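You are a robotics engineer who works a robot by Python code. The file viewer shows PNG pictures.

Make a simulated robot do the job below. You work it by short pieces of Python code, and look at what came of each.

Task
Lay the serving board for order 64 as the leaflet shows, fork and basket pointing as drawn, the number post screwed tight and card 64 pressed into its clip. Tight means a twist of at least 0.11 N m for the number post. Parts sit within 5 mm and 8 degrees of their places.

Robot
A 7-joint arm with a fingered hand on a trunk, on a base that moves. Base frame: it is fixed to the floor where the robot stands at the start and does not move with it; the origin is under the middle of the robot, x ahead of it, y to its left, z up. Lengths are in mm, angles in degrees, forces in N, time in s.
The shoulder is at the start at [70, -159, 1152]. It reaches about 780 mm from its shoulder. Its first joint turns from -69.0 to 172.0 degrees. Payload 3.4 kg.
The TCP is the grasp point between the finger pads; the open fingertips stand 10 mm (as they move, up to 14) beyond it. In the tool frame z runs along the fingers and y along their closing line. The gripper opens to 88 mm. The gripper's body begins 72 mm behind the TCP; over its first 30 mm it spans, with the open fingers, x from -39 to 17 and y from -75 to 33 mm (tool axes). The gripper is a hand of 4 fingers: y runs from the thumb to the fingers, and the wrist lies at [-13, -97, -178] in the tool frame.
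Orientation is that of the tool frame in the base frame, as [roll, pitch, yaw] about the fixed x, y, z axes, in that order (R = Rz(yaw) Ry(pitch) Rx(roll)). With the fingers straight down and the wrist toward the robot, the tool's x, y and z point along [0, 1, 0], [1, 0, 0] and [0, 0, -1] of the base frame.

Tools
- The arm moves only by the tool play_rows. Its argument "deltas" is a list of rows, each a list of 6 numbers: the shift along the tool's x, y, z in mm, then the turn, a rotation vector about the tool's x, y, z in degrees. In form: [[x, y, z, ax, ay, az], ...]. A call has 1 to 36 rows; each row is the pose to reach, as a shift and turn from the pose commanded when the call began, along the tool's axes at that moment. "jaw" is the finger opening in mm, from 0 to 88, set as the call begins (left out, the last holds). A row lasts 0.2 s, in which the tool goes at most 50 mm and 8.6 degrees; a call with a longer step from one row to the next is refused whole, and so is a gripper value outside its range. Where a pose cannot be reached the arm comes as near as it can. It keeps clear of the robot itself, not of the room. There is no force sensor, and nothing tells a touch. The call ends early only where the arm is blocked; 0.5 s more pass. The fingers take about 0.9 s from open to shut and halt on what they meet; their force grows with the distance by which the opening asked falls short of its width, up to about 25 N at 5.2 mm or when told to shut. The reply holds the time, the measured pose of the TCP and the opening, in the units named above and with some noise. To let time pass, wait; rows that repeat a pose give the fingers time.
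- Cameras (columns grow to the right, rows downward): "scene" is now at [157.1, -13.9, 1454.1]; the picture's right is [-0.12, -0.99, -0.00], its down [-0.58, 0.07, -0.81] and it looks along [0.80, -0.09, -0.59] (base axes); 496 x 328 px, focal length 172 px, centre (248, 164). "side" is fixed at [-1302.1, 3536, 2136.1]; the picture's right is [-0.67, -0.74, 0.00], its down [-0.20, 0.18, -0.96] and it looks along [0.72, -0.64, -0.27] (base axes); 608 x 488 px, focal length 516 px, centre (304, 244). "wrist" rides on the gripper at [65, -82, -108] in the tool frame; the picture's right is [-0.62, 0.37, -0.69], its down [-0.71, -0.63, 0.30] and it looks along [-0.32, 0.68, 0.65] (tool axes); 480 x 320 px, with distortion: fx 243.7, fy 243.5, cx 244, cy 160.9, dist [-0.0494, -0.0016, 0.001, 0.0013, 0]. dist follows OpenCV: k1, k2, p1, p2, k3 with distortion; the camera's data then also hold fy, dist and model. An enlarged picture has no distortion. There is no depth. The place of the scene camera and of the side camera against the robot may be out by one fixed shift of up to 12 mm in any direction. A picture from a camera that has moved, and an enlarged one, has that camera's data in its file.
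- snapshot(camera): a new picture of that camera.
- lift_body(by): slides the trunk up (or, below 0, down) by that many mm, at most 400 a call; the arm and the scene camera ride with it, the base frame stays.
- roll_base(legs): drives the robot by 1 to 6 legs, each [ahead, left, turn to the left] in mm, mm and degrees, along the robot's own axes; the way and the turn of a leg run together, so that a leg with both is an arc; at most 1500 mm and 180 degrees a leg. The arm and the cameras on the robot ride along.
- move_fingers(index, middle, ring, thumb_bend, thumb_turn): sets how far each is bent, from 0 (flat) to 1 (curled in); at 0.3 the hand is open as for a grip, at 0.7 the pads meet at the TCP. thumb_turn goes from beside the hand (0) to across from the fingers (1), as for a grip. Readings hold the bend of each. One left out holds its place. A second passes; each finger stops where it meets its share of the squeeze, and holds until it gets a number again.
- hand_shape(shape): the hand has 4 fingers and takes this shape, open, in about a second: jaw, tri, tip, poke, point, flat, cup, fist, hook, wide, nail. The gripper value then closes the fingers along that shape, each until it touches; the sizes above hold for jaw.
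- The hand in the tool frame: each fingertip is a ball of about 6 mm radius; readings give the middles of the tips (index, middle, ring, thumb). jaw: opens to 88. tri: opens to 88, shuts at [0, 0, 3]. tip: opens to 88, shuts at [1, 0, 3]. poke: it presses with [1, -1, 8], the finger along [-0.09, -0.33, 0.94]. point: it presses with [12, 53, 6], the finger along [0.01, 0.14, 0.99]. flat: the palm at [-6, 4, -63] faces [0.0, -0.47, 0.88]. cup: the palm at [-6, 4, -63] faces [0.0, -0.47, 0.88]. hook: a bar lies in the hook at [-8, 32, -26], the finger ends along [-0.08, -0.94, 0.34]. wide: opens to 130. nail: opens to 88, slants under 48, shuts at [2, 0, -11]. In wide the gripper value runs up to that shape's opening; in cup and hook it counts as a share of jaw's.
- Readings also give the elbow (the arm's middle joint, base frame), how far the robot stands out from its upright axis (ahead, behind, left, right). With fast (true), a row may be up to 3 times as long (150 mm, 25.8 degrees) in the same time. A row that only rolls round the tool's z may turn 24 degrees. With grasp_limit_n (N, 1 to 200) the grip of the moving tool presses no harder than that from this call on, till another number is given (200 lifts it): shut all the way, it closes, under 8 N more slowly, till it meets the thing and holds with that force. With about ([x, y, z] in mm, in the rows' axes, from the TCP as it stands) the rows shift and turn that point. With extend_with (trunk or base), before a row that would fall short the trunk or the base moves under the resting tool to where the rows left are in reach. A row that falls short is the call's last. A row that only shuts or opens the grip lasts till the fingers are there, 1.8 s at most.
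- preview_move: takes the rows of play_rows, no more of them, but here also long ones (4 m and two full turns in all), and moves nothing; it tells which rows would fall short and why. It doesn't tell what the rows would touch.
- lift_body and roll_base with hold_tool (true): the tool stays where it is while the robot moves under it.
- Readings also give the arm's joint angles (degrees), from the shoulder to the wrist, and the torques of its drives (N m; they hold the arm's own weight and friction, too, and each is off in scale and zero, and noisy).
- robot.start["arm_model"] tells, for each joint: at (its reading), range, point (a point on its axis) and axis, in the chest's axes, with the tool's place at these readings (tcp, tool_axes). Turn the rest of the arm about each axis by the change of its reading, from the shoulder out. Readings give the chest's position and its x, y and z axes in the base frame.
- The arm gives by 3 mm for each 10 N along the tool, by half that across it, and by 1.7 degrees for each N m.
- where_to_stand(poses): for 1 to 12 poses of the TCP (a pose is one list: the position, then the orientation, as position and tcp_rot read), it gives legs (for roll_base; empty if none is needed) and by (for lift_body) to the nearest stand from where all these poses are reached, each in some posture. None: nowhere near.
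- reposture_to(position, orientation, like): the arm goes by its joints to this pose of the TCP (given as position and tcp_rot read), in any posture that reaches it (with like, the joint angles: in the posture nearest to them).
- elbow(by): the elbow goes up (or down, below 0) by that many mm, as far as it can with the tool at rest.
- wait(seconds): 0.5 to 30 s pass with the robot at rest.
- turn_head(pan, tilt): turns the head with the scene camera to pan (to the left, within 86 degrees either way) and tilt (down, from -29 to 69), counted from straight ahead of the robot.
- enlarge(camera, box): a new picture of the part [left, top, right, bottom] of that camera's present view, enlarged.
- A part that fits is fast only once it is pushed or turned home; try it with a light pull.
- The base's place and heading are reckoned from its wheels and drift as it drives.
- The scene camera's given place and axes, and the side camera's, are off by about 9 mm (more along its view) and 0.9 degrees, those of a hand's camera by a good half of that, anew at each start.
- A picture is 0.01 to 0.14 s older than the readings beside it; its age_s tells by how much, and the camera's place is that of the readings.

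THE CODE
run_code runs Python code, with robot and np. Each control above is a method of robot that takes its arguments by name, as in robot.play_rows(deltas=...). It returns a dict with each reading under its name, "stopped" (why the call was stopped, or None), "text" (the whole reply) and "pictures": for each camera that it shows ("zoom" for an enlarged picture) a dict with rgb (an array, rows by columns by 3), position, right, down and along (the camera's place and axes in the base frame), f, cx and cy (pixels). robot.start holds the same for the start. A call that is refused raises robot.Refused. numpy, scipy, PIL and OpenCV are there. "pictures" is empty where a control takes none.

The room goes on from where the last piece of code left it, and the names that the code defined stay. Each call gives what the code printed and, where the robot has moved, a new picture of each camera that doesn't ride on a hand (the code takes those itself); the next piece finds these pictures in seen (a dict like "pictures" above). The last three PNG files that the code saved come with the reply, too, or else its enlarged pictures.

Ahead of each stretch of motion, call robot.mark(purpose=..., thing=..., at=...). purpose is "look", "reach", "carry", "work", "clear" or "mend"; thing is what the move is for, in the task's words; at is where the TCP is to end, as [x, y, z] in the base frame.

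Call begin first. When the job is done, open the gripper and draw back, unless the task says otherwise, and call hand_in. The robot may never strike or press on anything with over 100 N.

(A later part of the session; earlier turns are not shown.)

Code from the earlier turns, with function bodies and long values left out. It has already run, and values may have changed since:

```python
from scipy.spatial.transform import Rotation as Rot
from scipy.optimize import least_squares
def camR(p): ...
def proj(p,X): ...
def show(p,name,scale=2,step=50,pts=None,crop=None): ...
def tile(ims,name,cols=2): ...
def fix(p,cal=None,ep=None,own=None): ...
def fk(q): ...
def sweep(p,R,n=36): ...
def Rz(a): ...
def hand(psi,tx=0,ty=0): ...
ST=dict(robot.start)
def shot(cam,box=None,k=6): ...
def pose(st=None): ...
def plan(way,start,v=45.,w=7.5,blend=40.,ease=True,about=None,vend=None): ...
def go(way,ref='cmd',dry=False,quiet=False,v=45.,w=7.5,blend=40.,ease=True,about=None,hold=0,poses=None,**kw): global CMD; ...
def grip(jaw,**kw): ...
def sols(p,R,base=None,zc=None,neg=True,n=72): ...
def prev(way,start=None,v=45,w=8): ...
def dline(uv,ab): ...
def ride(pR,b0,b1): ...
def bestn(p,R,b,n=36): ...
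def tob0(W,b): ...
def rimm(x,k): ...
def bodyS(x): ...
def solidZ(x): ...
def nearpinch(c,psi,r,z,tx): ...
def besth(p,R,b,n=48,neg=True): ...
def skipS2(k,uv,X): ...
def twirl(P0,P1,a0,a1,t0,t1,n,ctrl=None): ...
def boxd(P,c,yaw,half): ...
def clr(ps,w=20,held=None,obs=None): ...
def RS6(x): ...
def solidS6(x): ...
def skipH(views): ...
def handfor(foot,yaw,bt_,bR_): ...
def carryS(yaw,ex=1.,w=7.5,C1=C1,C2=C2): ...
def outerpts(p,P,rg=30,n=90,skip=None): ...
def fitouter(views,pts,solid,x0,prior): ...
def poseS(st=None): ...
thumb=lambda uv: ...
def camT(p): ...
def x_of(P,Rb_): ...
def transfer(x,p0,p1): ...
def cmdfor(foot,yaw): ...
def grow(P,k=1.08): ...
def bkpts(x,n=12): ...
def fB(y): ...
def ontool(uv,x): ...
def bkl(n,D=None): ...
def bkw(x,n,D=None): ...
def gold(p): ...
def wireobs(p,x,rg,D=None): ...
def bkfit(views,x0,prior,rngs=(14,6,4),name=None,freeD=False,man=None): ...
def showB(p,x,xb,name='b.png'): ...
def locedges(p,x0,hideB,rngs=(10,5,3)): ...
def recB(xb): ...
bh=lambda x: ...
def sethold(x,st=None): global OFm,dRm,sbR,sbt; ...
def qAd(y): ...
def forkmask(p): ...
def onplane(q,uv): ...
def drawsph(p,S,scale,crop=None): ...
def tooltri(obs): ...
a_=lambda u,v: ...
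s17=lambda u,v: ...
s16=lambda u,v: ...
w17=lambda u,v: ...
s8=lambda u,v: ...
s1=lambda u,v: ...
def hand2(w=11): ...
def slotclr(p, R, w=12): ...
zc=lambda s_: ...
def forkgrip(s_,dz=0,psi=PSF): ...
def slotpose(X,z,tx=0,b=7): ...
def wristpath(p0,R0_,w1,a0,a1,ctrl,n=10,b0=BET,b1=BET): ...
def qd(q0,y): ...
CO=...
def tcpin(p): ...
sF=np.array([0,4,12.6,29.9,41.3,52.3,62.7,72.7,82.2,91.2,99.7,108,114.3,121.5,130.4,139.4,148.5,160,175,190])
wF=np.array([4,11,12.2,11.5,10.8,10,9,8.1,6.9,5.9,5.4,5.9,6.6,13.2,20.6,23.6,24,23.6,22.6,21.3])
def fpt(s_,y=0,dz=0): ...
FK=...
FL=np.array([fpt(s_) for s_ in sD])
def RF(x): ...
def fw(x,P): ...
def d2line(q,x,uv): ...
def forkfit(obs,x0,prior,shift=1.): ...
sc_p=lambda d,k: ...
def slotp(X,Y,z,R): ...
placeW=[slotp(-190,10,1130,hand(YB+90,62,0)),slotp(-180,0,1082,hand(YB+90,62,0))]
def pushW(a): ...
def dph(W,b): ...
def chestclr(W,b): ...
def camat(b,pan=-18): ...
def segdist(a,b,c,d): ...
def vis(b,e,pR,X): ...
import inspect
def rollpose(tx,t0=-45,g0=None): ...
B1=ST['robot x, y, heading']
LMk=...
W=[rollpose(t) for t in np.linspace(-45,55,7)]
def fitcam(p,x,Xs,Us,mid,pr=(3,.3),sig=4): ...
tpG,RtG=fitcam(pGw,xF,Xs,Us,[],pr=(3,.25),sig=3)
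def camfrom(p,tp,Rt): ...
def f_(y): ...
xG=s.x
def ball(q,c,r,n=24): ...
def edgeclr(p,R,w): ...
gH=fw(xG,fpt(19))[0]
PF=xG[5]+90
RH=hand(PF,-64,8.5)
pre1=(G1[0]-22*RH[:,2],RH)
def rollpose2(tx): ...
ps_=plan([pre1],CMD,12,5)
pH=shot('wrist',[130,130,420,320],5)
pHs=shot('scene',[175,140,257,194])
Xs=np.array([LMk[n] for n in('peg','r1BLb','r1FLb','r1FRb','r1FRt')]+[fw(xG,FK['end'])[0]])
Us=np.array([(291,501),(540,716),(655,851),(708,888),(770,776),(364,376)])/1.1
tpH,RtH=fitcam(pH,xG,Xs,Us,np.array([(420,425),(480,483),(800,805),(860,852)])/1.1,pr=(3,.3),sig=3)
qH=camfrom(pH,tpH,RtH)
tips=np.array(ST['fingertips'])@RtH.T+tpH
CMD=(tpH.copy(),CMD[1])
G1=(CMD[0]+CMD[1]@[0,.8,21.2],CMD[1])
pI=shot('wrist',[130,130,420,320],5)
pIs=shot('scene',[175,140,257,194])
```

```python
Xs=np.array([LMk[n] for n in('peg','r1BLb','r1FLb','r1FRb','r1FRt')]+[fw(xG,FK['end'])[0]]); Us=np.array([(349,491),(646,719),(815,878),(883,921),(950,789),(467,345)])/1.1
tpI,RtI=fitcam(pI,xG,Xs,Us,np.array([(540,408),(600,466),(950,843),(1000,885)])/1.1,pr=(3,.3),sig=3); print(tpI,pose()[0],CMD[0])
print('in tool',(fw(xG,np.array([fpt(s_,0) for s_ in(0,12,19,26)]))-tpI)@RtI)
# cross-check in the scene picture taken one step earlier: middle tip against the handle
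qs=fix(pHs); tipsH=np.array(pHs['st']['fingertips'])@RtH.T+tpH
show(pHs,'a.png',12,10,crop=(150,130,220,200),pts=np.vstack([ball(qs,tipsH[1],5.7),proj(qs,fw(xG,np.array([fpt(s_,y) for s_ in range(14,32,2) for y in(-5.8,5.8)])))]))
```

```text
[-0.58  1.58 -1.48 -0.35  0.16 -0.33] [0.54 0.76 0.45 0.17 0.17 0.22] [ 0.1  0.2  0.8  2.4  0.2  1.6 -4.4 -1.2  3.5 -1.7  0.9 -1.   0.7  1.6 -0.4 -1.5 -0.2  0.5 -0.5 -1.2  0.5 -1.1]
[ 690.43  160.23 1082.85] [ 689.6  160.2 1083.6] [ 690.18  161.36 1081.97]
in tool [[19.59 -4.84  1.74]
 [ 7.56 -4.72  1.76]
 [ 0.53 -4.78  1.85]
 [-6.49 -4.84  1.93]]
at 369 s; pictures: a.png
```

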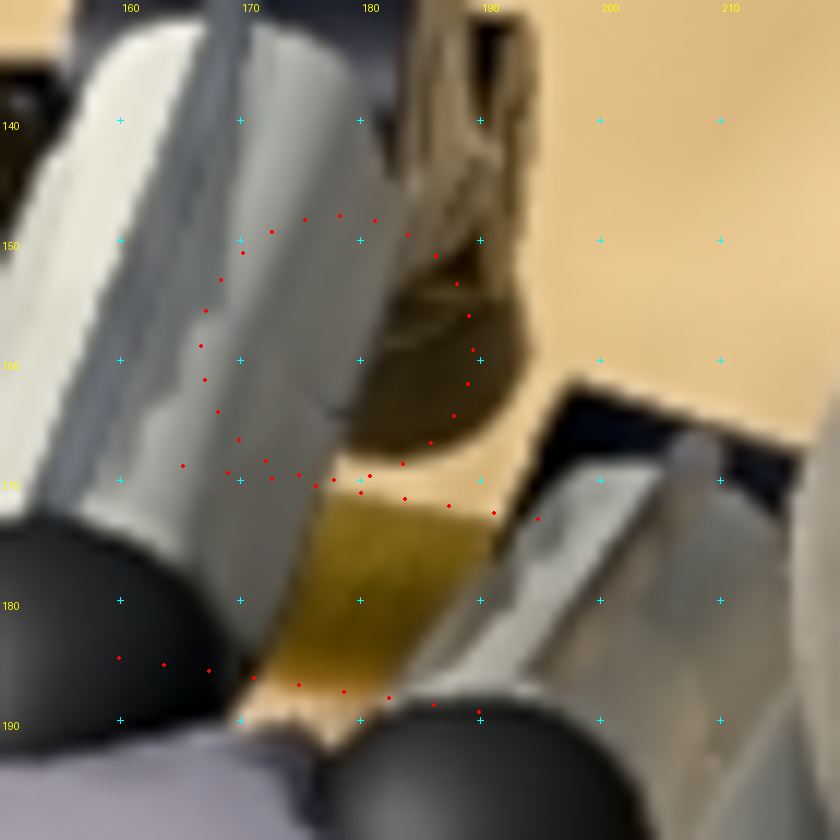

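```python
robot.mark(purpose='work',thing='fork',at=[float(v) for v in G1[0]])
grip(0,grasp_limit_n=7)
pJ=shot('wrist',[130,130,420,320],5)
show(pJ,'a.png',1.2,100)
```

```text
{'time': 370.0, 'position': [689.7, 160.2, 1083.5], 'tcp_rot': [116.0, -8.3, 94.0], 'width': 2.2, 'bend': [0.71, 0.71, 0.97, 0.68, 1.0], 'fingertips': [[6.1, 4.3, 2.5], [-8.0, 2.6, 2.9], [-20.9, -6.6, -49.1], [0.2, -6.8, 1.3]], 'joint angles': [117.6, -6.9, 33.8, 108.5, 35.2, 109.0, -20.5], 'joint torques': [8.57, 2.69, 2.84, -1.4, -0.36, 0.5, 0.0], 'elbow': [521.0, -18.8, 1324.5], 'chest position': [181.1, -56.7, 1216.2], 'robot x, y, heading': [177.8, -58.2, 25.4]}
meas-cmd [-0.48 -1.16  1.53] [-0.2  -0.01  0.17]
at 370 s; pictures: scene, side, a.png
```

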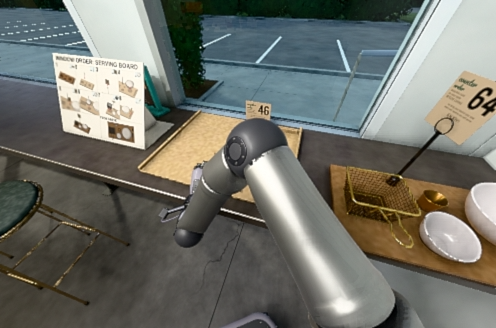

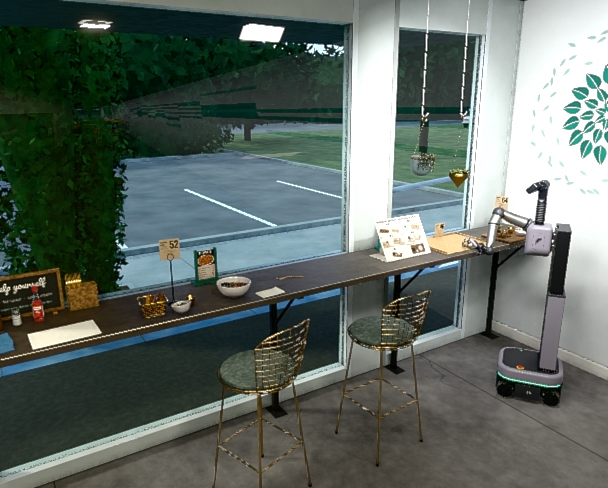

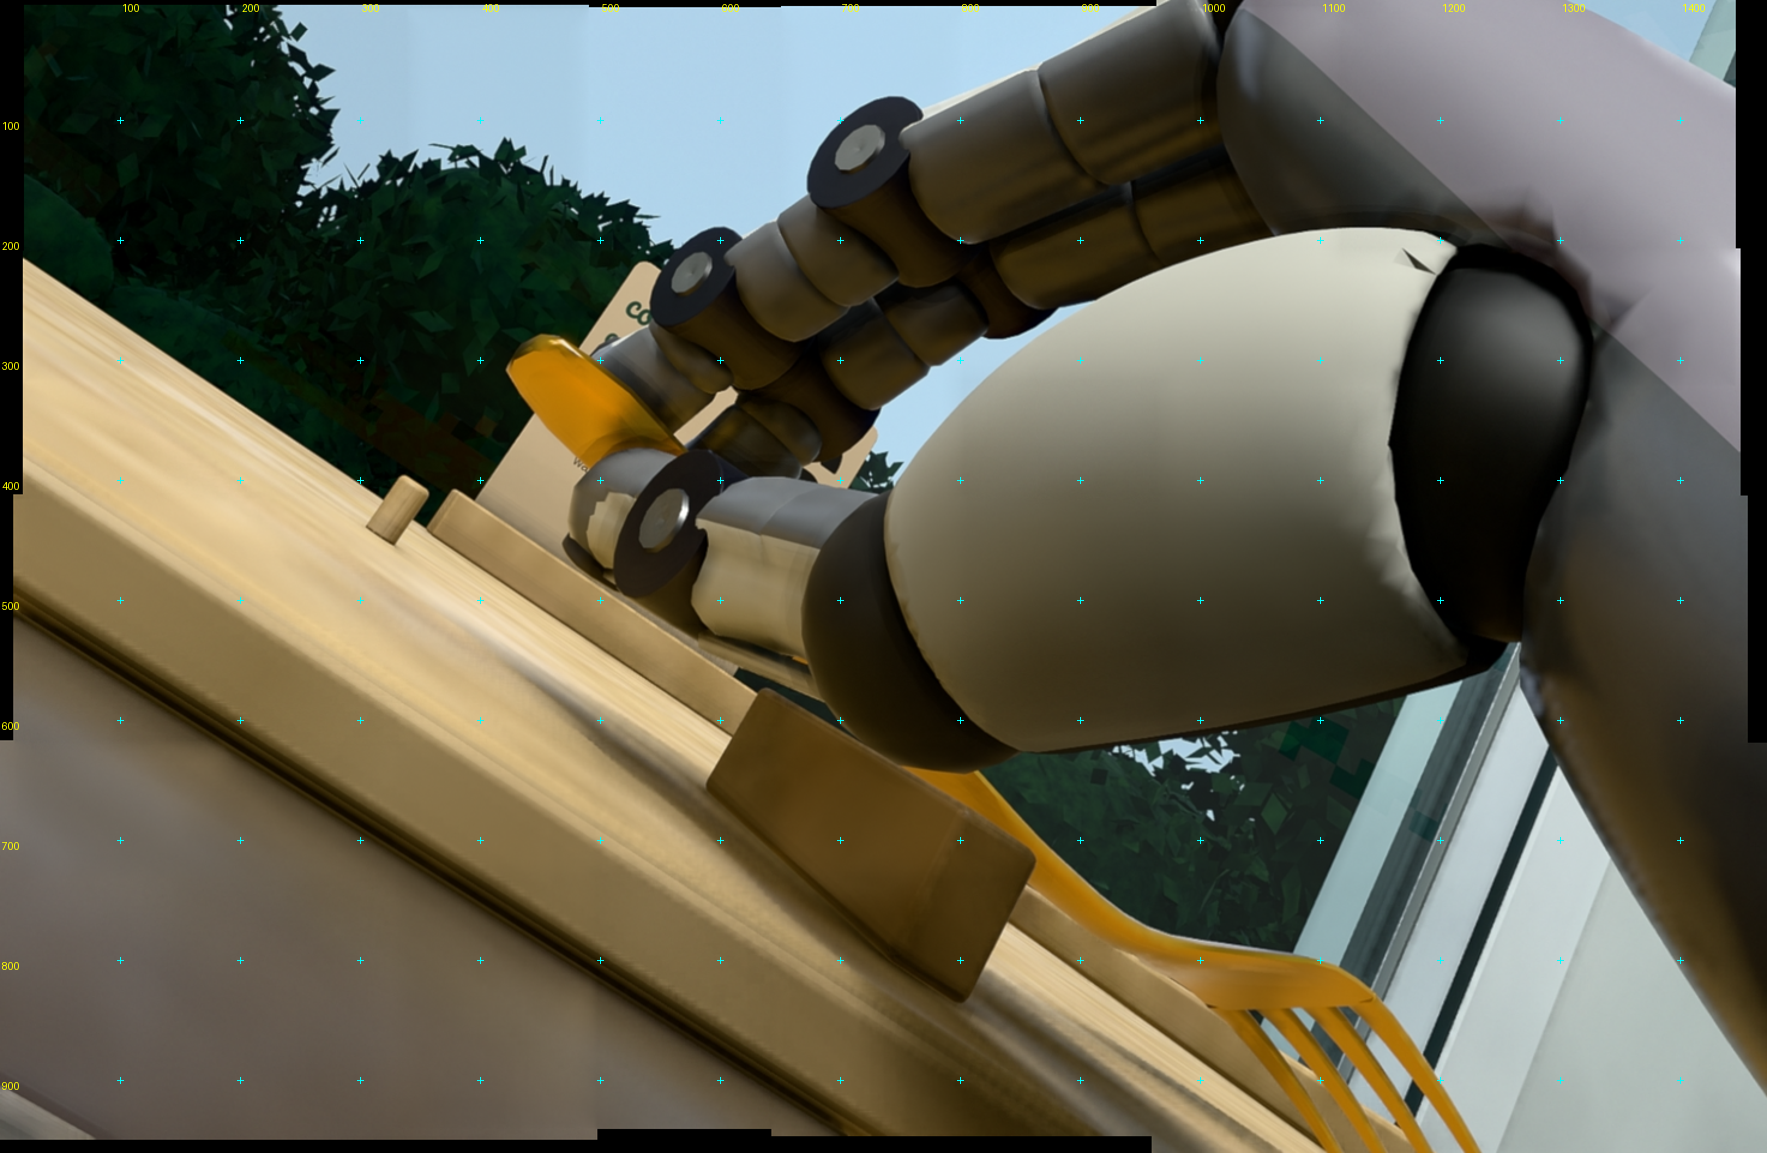

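```python
def toolcam(p):
    q=fix(p); P,R=tcpin(p); Rc=R.T@camR(q); q=dict(q); q.update(position=CO.copy(),right=Rc[:,0],down=Rc[:,1],along=Rc[:,2]); return q
FK['eL']=fpt(11,6); FK['eR']=fpt(11,-6)
EdL=np.array([fpt(s_,np.interp(s_,sF,wF)/2) for s_ in np.linspace(4,188,93)]); EdR=EdL*[1,-1,1]
def dcurve(q,P,uv):
    c=proj(q,P); i=np.clip(np.linalg.norm(c-uv,axis=1).argmin(),1,len(c)-2); return dline(np.array(uv),c[[i-1,i+1]])
def inhand(p,k,pts,mid,L=(),Rr_=(),T0=None,sig=4):
    q=toolcam(p); R0_,t0_=T0
    def TT(y): R=Rot.from_rotvec(np.radians(y[3:])).as_matrix()@R0_; return R,t0_+R0_@fpt(19)+y[:3]-R@fpt(19)
    def f_(y):
        R,t=TT(y); w=lambda P:np.atleast_2d(P)@R.T+t
        r=list(((proj(q,w(np.array([FK[n] for n in pts])))-np.array(list(pts.values()))/k)/sig).ravel()) if pts else []
        r+=[dcurve(q,w(FL),np.array(uv)/k)/sig for uv in mid]+[dcurve(q,w(EdL),np.array(uv)/k)/sig for uv in L]+[dcurve(q,w(EdR),np.array(uv)/k)/sig for uv in Rr_]
        return np.r_[r,(w(fpt(19))[0][1]+1.6)/.7,y[:3]/[2,5,5],y[3:]/20]
    s=least_squares(f_,np.zeros(6),loss='soft_l1'); R,t=TT(s.x); print('d',s.x,'sd',np.sqrt(np.diag(np.linalg.inv(s.jac.T@s.jac))),'res',s.fun.round(1))
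    print('s=0,19,92,148,190 in tool',np.array([fpt(s_) for s_ in(0,19,92,148,190)])@R.T+t,'\nface normal',R[:,2]); return R,t
R0_=Rot.from_euler('x',26,degrees=True).as_matrix()@RtI.T@RF(xG); 
if abs(R0_[2,2])>.3: R0_=Rot.from_euler('x',-26,degrees=True).as_matrix()@RtI.T@RF(xG)
print(R0_); T0=(R0_,np.array([.5,-1.6,1.85])-R0_@fpt(19))
TJ=inhand(pJ,1.2,{'end':(527,352),'c1':(1369,997),'c2':(1215,1006),'g1':(1322,1008),'g2':(1280,1010),'g3':(1240,1010)},[(560,385),(620,432),(1060,873),(1100,912),(1150,946)],T0=T0)
def showfork(p,T,name,k=1.2,**kw): return show(p,name,k,0,pts=proj(toolcam(p),np.r_[EdL[::3],EdR[::3]]@T[0].T+T[1]),**kw)
showfork(pJ,TJ,'a.png')
Pw=np.r_[EdL,EdR]@TJ[0].T+TJ[1]; Pw=Pw@RtI.T+tpI; print('lowest',Pw[Pw[:,2].argmin()])
```

```text
[[-1.   -0.01 -0.08]
 [ 0.08 -0.02 -1.  ]
 [ 0.   -1.    0.03]]
d [-0.46  0.17 -0.32  9.65 -1.68 -0.29] sd [0.68 0.69 1.07 2.27 0.43 0.31] res [ 0.3 -0.4  0.4 -0.1 -2.5  1.1  1.9 -1.6  0.9 -1.2 -0.2 -0.4 -0.8  1.1  1.9  0.9  0.4  0.2 -0.2  0.  -0.1  0.5 -0.1 -0. ]
s=0,19,92,148,190 in tool [[  19.1    -1.56    1.95]
 [   0.04   -1.43    1.53]
 [ -73.29   -2.47   -0.31]
 [-128.35   11.17    0.4 ]
 [-171.12    3.63   -1.68]] 
face normal [-0.08 -0.99 -0.14]
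lowest [ 710.11   -6.33 1057.85]
at 370 s; pictures: a.png
```

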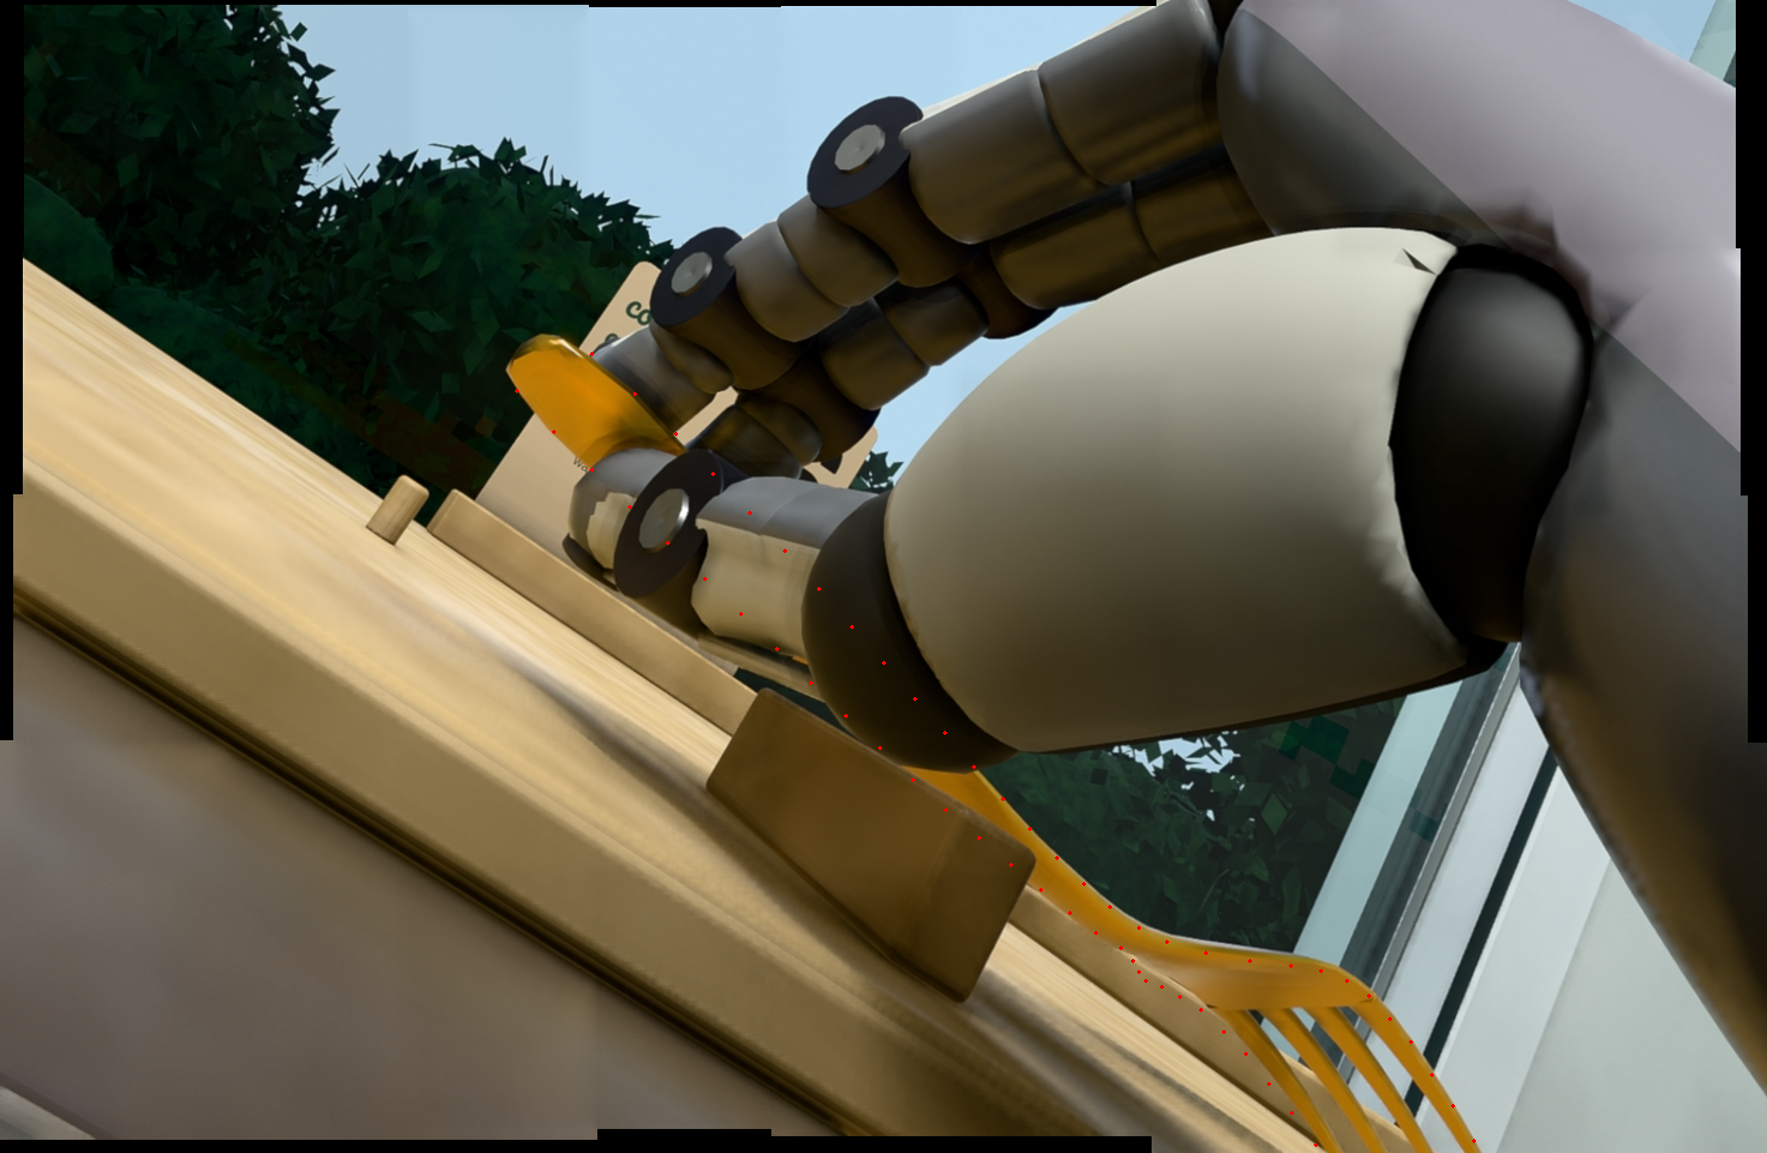

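```python
def dp2(poses,base,zc=1216.,n=30,q0=None,maxd=38,ret=False,sg=1):
    Rb=Rz(base[2]); o=np.array([base[0],base[1],zc]); prevQ=None if q0 is None else np.array([q0],float); prevV=np.array([99.]); hist=[]
    for i,(p,R) in enumerate(poses):
        s=[(m,q,e) for m,q,e in sweep(Rb.T@(np.array(p,float)-o),Rb.T@R,n) if sg*q[5]>=0 and q[0]>40]
        if not s: return (-1,i)
        Q=np.array([a[1] for a in s]); M=np.array([a[0] for a in s])
        if prevQ is None: Vv=M; B=np.zeros(len(s),int)
        else:
            ok=np.abs(Q[:,None]-prevQ[None]).max(2)<maxd; W=np.where(ok,prevV[None],-1)-1e-3*np.abs(Q[:,None]-prevQ[None]).sum(2); B=W.argmax(1); Vv=np.minimum(W.max(1),M)
            if Vv.max()<0: return (-1,i)
        hist.append((Q,B,[a[2] for a in s])); prevQ,prevV=Q,Vv
    if ret:
        j=Vv.argmax(); out=[]
        for Q,B,E in hist[::-1]: out.append((Q[j],Rb@E[j]+o)); j=B[j]
        return out[::-1]
    return (round(Vv.max()),len(poses))
for b in[(200,-60,-45),(200,-200,-45),(150,-250,-30),(200,-300,-10),(100,-350,-20),(200,-150,-70),(250,-250,-60)]:
    p,R=placeW[1]
    for sg in(-1,1):
        sl=[(round(m),qq.round(),e.round()) for m,qq,e,J in sols(p,R,b,1216,neg=False) if sg*qq[5]>0 and qq[0]>40]
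        print(b,sg,max(sl,key=lambda a:a[0]) if sl else None)
W=[rollpose2(t) for t in np.linspace(-64,55,9)]
for q,e in dp2(W,B1,ret=True,n=60): print(q.round(),e.round())
```

```text
Traceback (most recent call last):
  File "code284", line 20, in <module>
    sl=[(round(m),qq.round(),e.round()) for m,qq,e,J in sols(p,R,b,1216,neg=False) if sg*qq[5]>0 and qq[0]>40]
                                                        ~~~~^^^^^^^^^^^^^^^^^^^^^^
  File "code101", line 3, in sols
    return [(m,q,Rb@e+o,Rb@fk(q)[2].T+o[:,None]) for m,q,e in sweep(Rb.T@(np.array(p,float)-o),Rb.T@R,n) if (q[5]<0 or not neg)]
                           ~~^^^
  File "code10", line 10, in fk
    return R@T0+t,R@R0,np.array(P),np.array(Ax)
           ~^~~
ValueError: setting an array element with a sequence. The requested array has an inhomogeneous shape after 2 dimensions. The detected shape was (2, 3) + inhomogeneous part.
at 370 s; pictures: none, as the robot has not moved
```

```python
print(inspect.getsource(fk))
T0=np.array(robot.start['arm_model']['tcp'],float)
print(fk(np.array(ST['joint angles']))[0], Rz(-B1[2])@(pose()[0]-[B1[0],B1[1],1216]))
for b in[(200,-60,-45),(200,-200,-45),(150,-250,-30),(200,-300,-10),(100,-350,-20),(200,-150,-70),(250,-250,-60)]:
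    p,R=placeW[1]
    for sg in(-1,1):
        sl=[(round(m),qq.round(),e.round()) for m,qq,e,J in sols(p,R,b,1216,neg=False) if sg*qq[5]>0 and qq[0]>40]
        print(b,sg,max(sl,key=lambda a:a[0]) if sl else None)
W=[rollpose2(t) for t in np.linspace(-64,55,9)]
for q,e in dp2(W,B1,ret=True,n=60): print(q.round(),e.round())
```

```text
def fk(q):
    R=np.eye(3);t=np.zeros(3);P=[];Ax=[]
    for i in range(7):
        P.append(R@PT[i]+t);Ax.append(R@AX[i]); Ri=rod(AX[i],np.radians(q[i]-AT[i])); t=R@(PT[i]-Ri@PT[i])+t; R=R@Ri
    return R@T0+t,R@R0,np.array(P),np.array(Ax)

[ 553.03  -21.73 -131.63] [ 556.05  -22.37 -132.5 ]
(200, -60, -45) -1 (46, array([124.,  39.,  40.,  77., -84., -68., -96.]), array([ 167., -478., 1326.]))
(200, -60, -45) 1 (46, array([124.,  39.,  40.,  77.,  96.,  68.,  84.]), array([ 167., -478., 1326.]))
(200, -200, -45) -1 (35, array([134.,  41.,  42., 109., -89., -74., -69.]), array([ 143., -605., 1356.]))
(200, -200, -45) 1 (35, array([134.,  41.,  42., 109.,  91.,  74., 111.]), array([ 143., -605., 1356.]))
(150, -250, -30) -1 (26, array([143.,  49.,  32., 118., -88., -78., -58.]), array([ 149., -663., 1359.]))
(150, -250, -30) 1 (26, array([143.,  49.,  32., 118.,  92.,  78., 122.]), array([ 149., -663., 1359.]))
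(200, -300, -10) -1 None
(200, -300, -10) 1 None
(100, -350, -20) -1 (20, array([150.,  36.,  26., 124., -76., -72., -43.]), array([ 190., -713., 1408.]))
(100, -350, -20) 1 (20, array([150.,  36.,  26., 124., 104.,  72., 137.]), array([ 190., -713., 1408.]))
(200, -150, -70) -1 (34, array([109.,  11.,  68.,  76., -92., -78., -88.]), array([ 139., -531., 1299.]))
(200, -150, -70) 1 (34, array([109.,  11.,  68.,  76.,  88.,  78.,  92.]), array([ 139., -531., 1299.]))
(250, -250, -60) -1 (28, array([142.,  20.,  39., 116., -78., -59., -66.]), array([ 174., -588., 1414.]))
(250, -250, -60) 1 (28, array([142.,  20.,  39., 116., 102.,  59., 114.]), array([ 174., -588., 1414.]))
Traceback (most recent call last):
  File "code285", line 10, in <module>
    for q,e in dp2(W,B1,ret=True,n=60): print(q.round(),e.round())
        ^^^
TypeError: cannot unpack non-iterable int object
at 370 s; pictures: none, as the robot has not moved
```

```python
CMD=(tpI.copy(),CMD[1]); B2=(200,-60,-45)
def held(T): return np.r_[EdL,EdR]@T[0].T+T[1]
def low(pR,T): P=held(T)@pR[1].T+pR[0]; return P[P[:,2].argmin()]
def wayflip(ps1=10,ps2=35,ps3=60,ps4=75):
    return [(np.array([688,158,1097.]),hand(ps1,-50,7)),(np.array([670,140,1108.]),hand(ps2,-28,7)),(np.array([640,105,1122.]),hand(ps3,-5,6)),(np.array([605,60,1150.]),hand(ps4,30,5)),(np.array([564,15,1190.]),hand(82,62,5))]
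wf=wayflip(); psF=plan(wf,CMD,25,7,30); print(len(psF))
for p,R in psF[::2]:
    sl=[(abs(qq[5]),qq.round(),e.round()) for m,qq,e,J in sols(p,R,B1,1216,neg=False,n=120) if qq[0]>40 and e[2]>1200]
    a=min(sl,key=lambda a:a[0]); print(p.round(),low((p,R),TJ).round(),a[1],a[2])
later=[ride(pR,B2,B1) for pR in[(np.array([390,-600,1190.]),hand(60,62,5))]+placeW]
prev(wf,w=7); prev(wf+later,w=9)
print(clr(psF,3,held(TJ),obs=['c46','c64','post','tray','bask']))
```

```text
25
[ 690.  160. 1086.] [ 714.   -6. 1060.] [129. -22.  24. 110.  51.  93.  -8.] [ 453.   26. 1356.]
[ 687.  157. 1096.] [ 727.   -6. 1072.] [142. -23.  22. 119.  48.  72.  -4.] [ 416.   13. 1401.]
[ 681.  151. 1101.] [ 745.   -4. 1079.] [151. -21.  18. 125.  34.  56.   2.] [ 396.   -8. 1429.]
[ 674.  144. 1106.] [ 763.    1. 1081.] [157. -22.  10. 128.   9.  43.  19.] [ 374.  -17. 1443.]
[ 665.  134. 1110.] [ 775.    8. 1085.] [157.   3.  14. 127.  -1.  30.  -2.] [ 435. -119. 1462.]
[ 654.  122. 1115.] [ 783.   13. 1092.] [158.  16.  16. 123.  -4.  12. -16.] [ 454. -177. 1457.]
[ 643.  108. 1121.] [ 786.   21. 1096.] [158.  21.  17. 118.  -7.  -7. -23.] [ 461. -202. 1450.]
[ 631.   94. 1129.] [ 760.   40. 1105.] [159.  17.  16. 112.   0. -25. -32.] [ 450. -185. 1459.]
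[ 619.   78. 1139.] [ 751.   34. 1114.] [159.  11.  16. 105.  -0. -42. -33.] [ 440. -158. 1464.]
[ 607.   63. 1149.] [ 741.   27. 1123.] [158.   4.  15.  99.   0. -56. -36.] [ 431. -126. 1465.]
[ 592.   45. 1163.] [ 727.   14. 1137.] [158.  -3.  13.  94.  -1. -69. -38.] [ 417.  -95. 1465.]
[ 575.   27. 1179.] [ 711.   -0. 1153.] [159. -13.   9.  92.   1. -80. -43.] [ 392.  -56. 1459.]
[ 564.   15. 1190.] [ 701.  -10. 1164.] [159. -17.   9.  91.  -1. -86. -45.] [ 381.  -39. 1454.]
23 every row is in reach
fingertips at the last pose, as now bent (base frame): [[557.0, 15.0, 1186.0], [572.0, 12.0, 1186.0], [593.0, 51.0, 1217.0], [564.0, 9.0, 1196.0]]
28 every row is in reach
fingertips at the last pose, as now bent (base frame): [[862.0, -109.0, 1078.0], [869.0, -96.0, 1079.0], [838.0, -65.0, 1111.0], [869.0, -105.0, 1088.0]]
{'c46': (306, 8, 199, 12), 'c64': (383, 12, 423, 24), 'post': (383, 12, 413, 24), 'tray': (-24, 0, 2, 0), 'bask': (217, 10, 252, 24)}
at 370 s; pictures: scene, side
```

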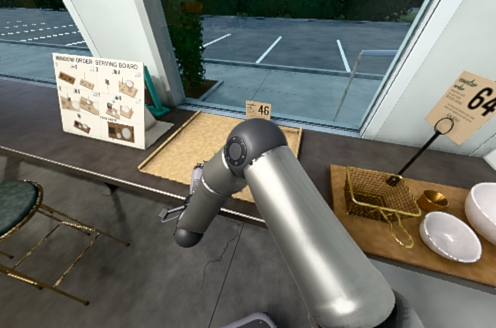

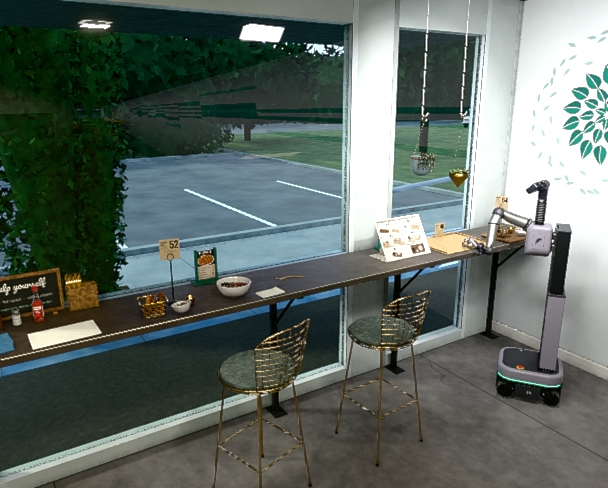

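```python
ps1=plan([(CMD[0]+[0,0,2.],CMD[1]),(np.array([688.5,158.5,1094.]),hand(8,-53,7.5))],CMD,5,4,3); print(len(ps1),[edgeclr(p,R,3)[3][0] for p,R in ps1],[low(pR,TJ)[2].round(1) for pR in ps1])
robot.mark(purpose='carry',thing='fork',at=[688.5,158.5,1094])
go(None,poses=[CMD]+ps1,jaw=0,grasp_limit_n=12)
pK=shot('wrist',[130,130,420,320],5); showfork(pK,TJ,'a.png')
```

```text
5 [np.float64(13.4), np.float64(21.6), np.float64(30.1), np.float64(38.8), np.float64(41.3)] [np.float64(1058.2), np.float64(1061.7), np.float64(1064.8), np.float64(1067.7), np.float64(1068.6)]
{'time': 371.7, 'position': [688.8, 157.4, 1094.7], 'tcp_rot': [127.0, -7.5, 98.0], 'width': 0.1, 'bend': [0.71, 0.71, 1.0, 0.7, 1.0], 'fingertips': [[6.1, 4.3, 2.5], [-10.9, 2.3, 3.4], [-21.2, -4.3, -55.1], [0.2, -6.8, 1.3]], 'joint angles': [125.7, 0.4, 36.7, 116.4, 34.7, 95.9, -24.8], 'joint torques': [8.53, 2.97, 3.23, -1.42, -0.51, 0.43, -0.04], 'elbow': [520.4, -52.5, 1361.7], 'chest position': [181.2, -56.9, 1216.2], 'robot x, y, heading': [177.8, -58.2, 25.4]}
meas-cmd [ 0.3 -1.1  0.7] [0. 0. 0.]
at 372 s; pictures: scene, side, a.png
```

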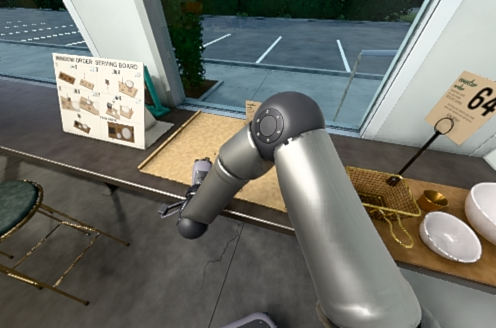

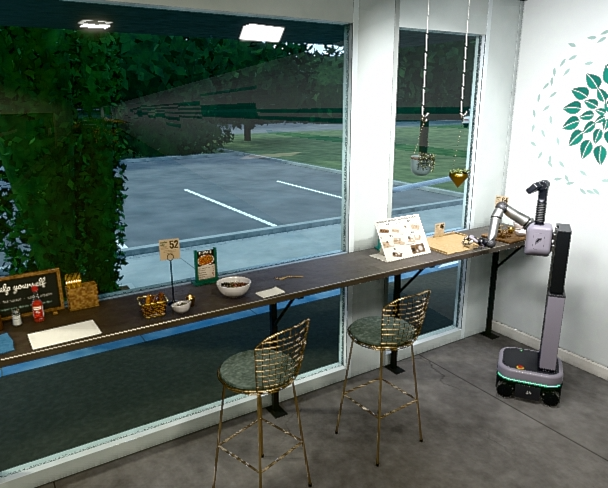

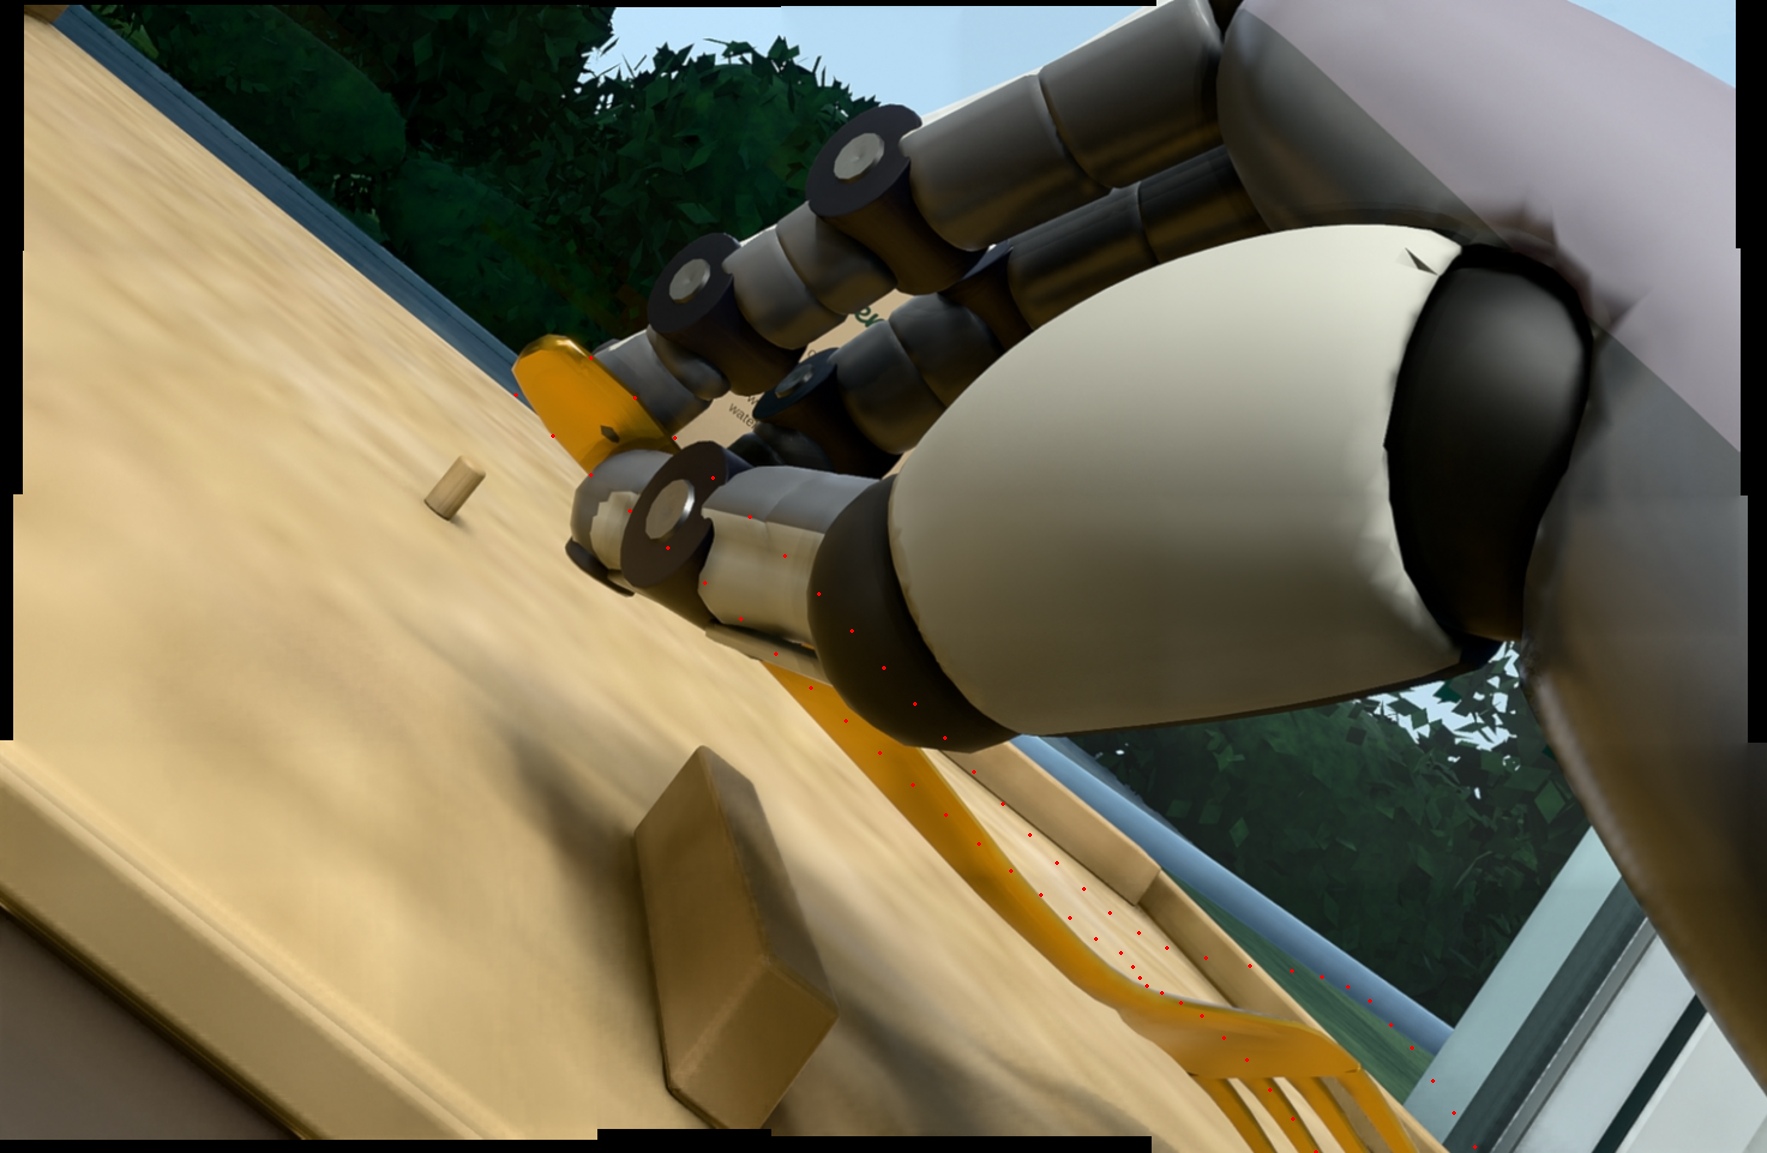

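```python
TK=inhand(pK,1.2,{'end':(532,352),'c1':(1358,1070),'c2':(1193,1076),'g1':(1310,1076),'g2':(1268,1077),'g3':(1226,1077)},[(565,387),(622,436),(830,712),(900,785),(1000,893),(1090,975),(1130,1000)],T0=TJ)
Xs=np.array([LMk[n] for n in('peg','r1BLb','r1FLb','r1FRt','r1FLt','r1BLt')]); Us=np.array([(440,508),(634,833),(668,1088),(838,1012),(775,963),(702,746)])/1.2
tpK,RtK=fitcam(pK,xG,Xs,Us,[],pr=(3,.25),sig=4); print(tpK,CMD[0]); print('lowest',low((tpK,RtK),TK), 'with the old in-hand pose',low((tpK,RtK),TJ))
showfork(pK,TK,'a.png'); pKs=shot('scene',[175,140,275,200]); show(pKs,'b.png',2,100,pts=proj(fix(pKs),held(TK)[::4]@RtK.T+tpK))
```

```text
d [-0.46 -0.07  0.98 -1.79  0.58  3.57] sd [0.65 0.67 1.01 1.83 0.4  0.26] res [-0.1 -0.   0.   0.8 -1.4  0.2  1.5 -0.3  0.2 -0.3 -0.7 -0.2  0.1  2.2 -2.3 -1.  -0.4  0.3  0.7  0.1 -0.2 -0.   0.2 -0.1  0.   0.2]
s=0,19,92,148,190 in tool [[  18.61   -0.44    2.73]
 [  -0.42   -1.5     2.51]
 [ -73.56   -7.15    1.52]
 [-129.35    3.06    2.41]
 [-171.58   -7.18    1.04]] 
face normal [-0.02 -0.99 -0.11]
[-1.38  0.2   0.22 -0.03  0.28 -0.11] [1.23 1.1  0.72 0.24 0.19 0.22] [-0.4  1.1 -0.5  1.4 -1.4  0.5  0.9 -0.9  0.5 -0.5  0.8 -0.8 -0.5  0.1  0.1 -0.1  1.1 -0.4]
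[ 687.14  158.89 1093.34] [ 688.5  158.5 1094. ]
lowest [ 714.6    -5.32 1058.05] with the old in-hand pose [ 718.8    -5.74 1067.9 ]
at 372 s; pictures: a.png, b.png
```

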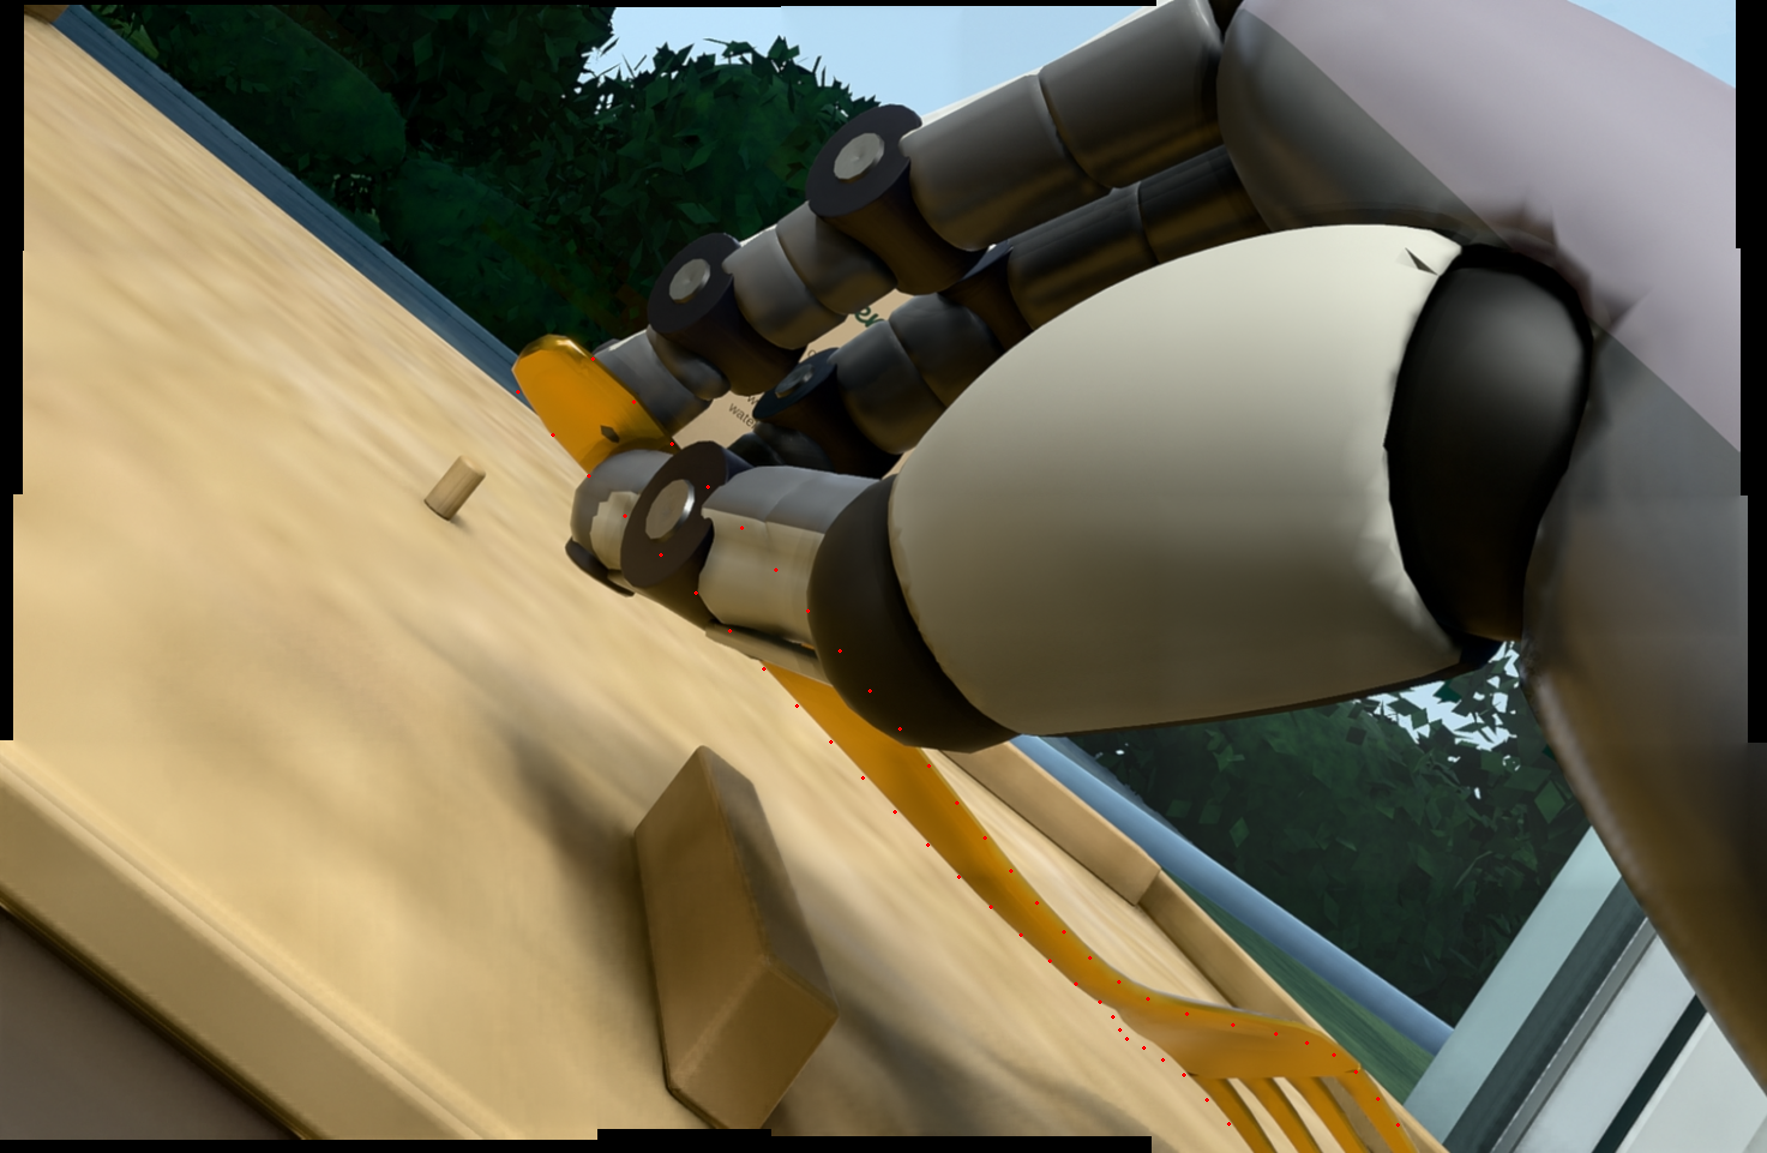

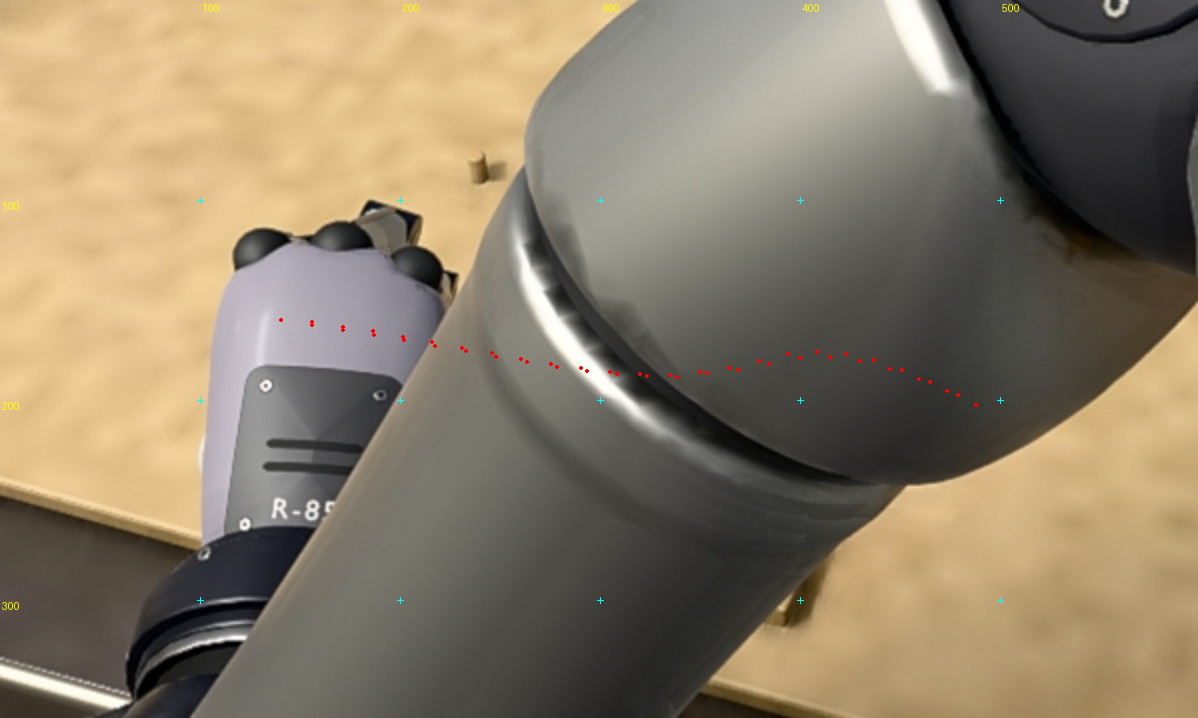

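```python
w2=[(np.array([672,142,1104.]),hand(33,-29,5)),(np.array([645,110,1111.]),hand(58,-5,5)),(np.array([620,80,1122.]),hand(72,24,5))]
w3=[(np.array([590,45,1155.]),hand(79,48,4)),(np.array([564,15,1190.]),hand(82,62,3))]
ps2=plan(w2,CMD,25,6.5,30); print(len(ps2),[low(pR,TK)[2].round() for pR in ps2])
prev(w2+w3+later,w=8)
robot.mark(purpose='carry',thing='fork',at=[620,80,1122])
go(None,poses=ps2)
pL=shot('wrist',[130,130,420,320],5); showfork(pL,TK,'a.png')
pLs=shot('scene',[190,130,310,230],5); show(pLs,'b.png',2,100,pts=proj(fix(pLs),held(TK)[::4]@pose()[1].T+pose()[0]))
```

```text
18 [np.float64(1061.0), np.float64(1066.0), np.float64(1069.0), np.float64(1072.0), np.float64(1074.0), np.float64(1076.0), np.float64(1078.0), np.float64(1081.0), np.float64(1083.0), np.float64(1084.0), np.float64(1085.0), np.float64(1086.0), np.float64(1088.0), np.float64(1091.0), np.float64(1093.0), np.float64(1095.0), np.float64(1096.0), np.float64(1097.0)]
29 every row is in reach
fingertips at the last pose, as now bent (base frame): [[862.0, -110.0, 1078.0], [871.0, -94.0, 1080.0], [833.0, -62.0, 1112.0], [869.0, -105.0, 1088.0]]
{'time': 375.7, 'position': [621.1, 79.1, 1121.1], 'tcp_rot': [-155.7, -5.0, 162.0], 'width': 0.1, 'bend': [0.71, 0.71, 1.0, 0.69, 1.0], 'fingertips': [[5.8, 2.1, 3.3], [-10.6, 1.8, 3.2], [-21.2, -4.3, -55.1], [-3.0, -6.9, 1.9]], 'joint angles': [155.9, -4.5, 7.4, 98.8, 16.5, -50.7, -47.4], 'joint torques': [7.0, 1.56, 0.58, -3.94, 0.07, 0.0, 0.01], 'elbow': [426.9, -86.5, 1461.0], 'chest position': [181.1, -57.0, 1216.2], 'robot x, y, heading': [177.8, -58.2, 25.4]}
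meas-cmd [ 1.1 -0.9 -0.9] [-0.28  0.09  0.03]
at 376 s; pictures: scene, side, a.png, b.png
```

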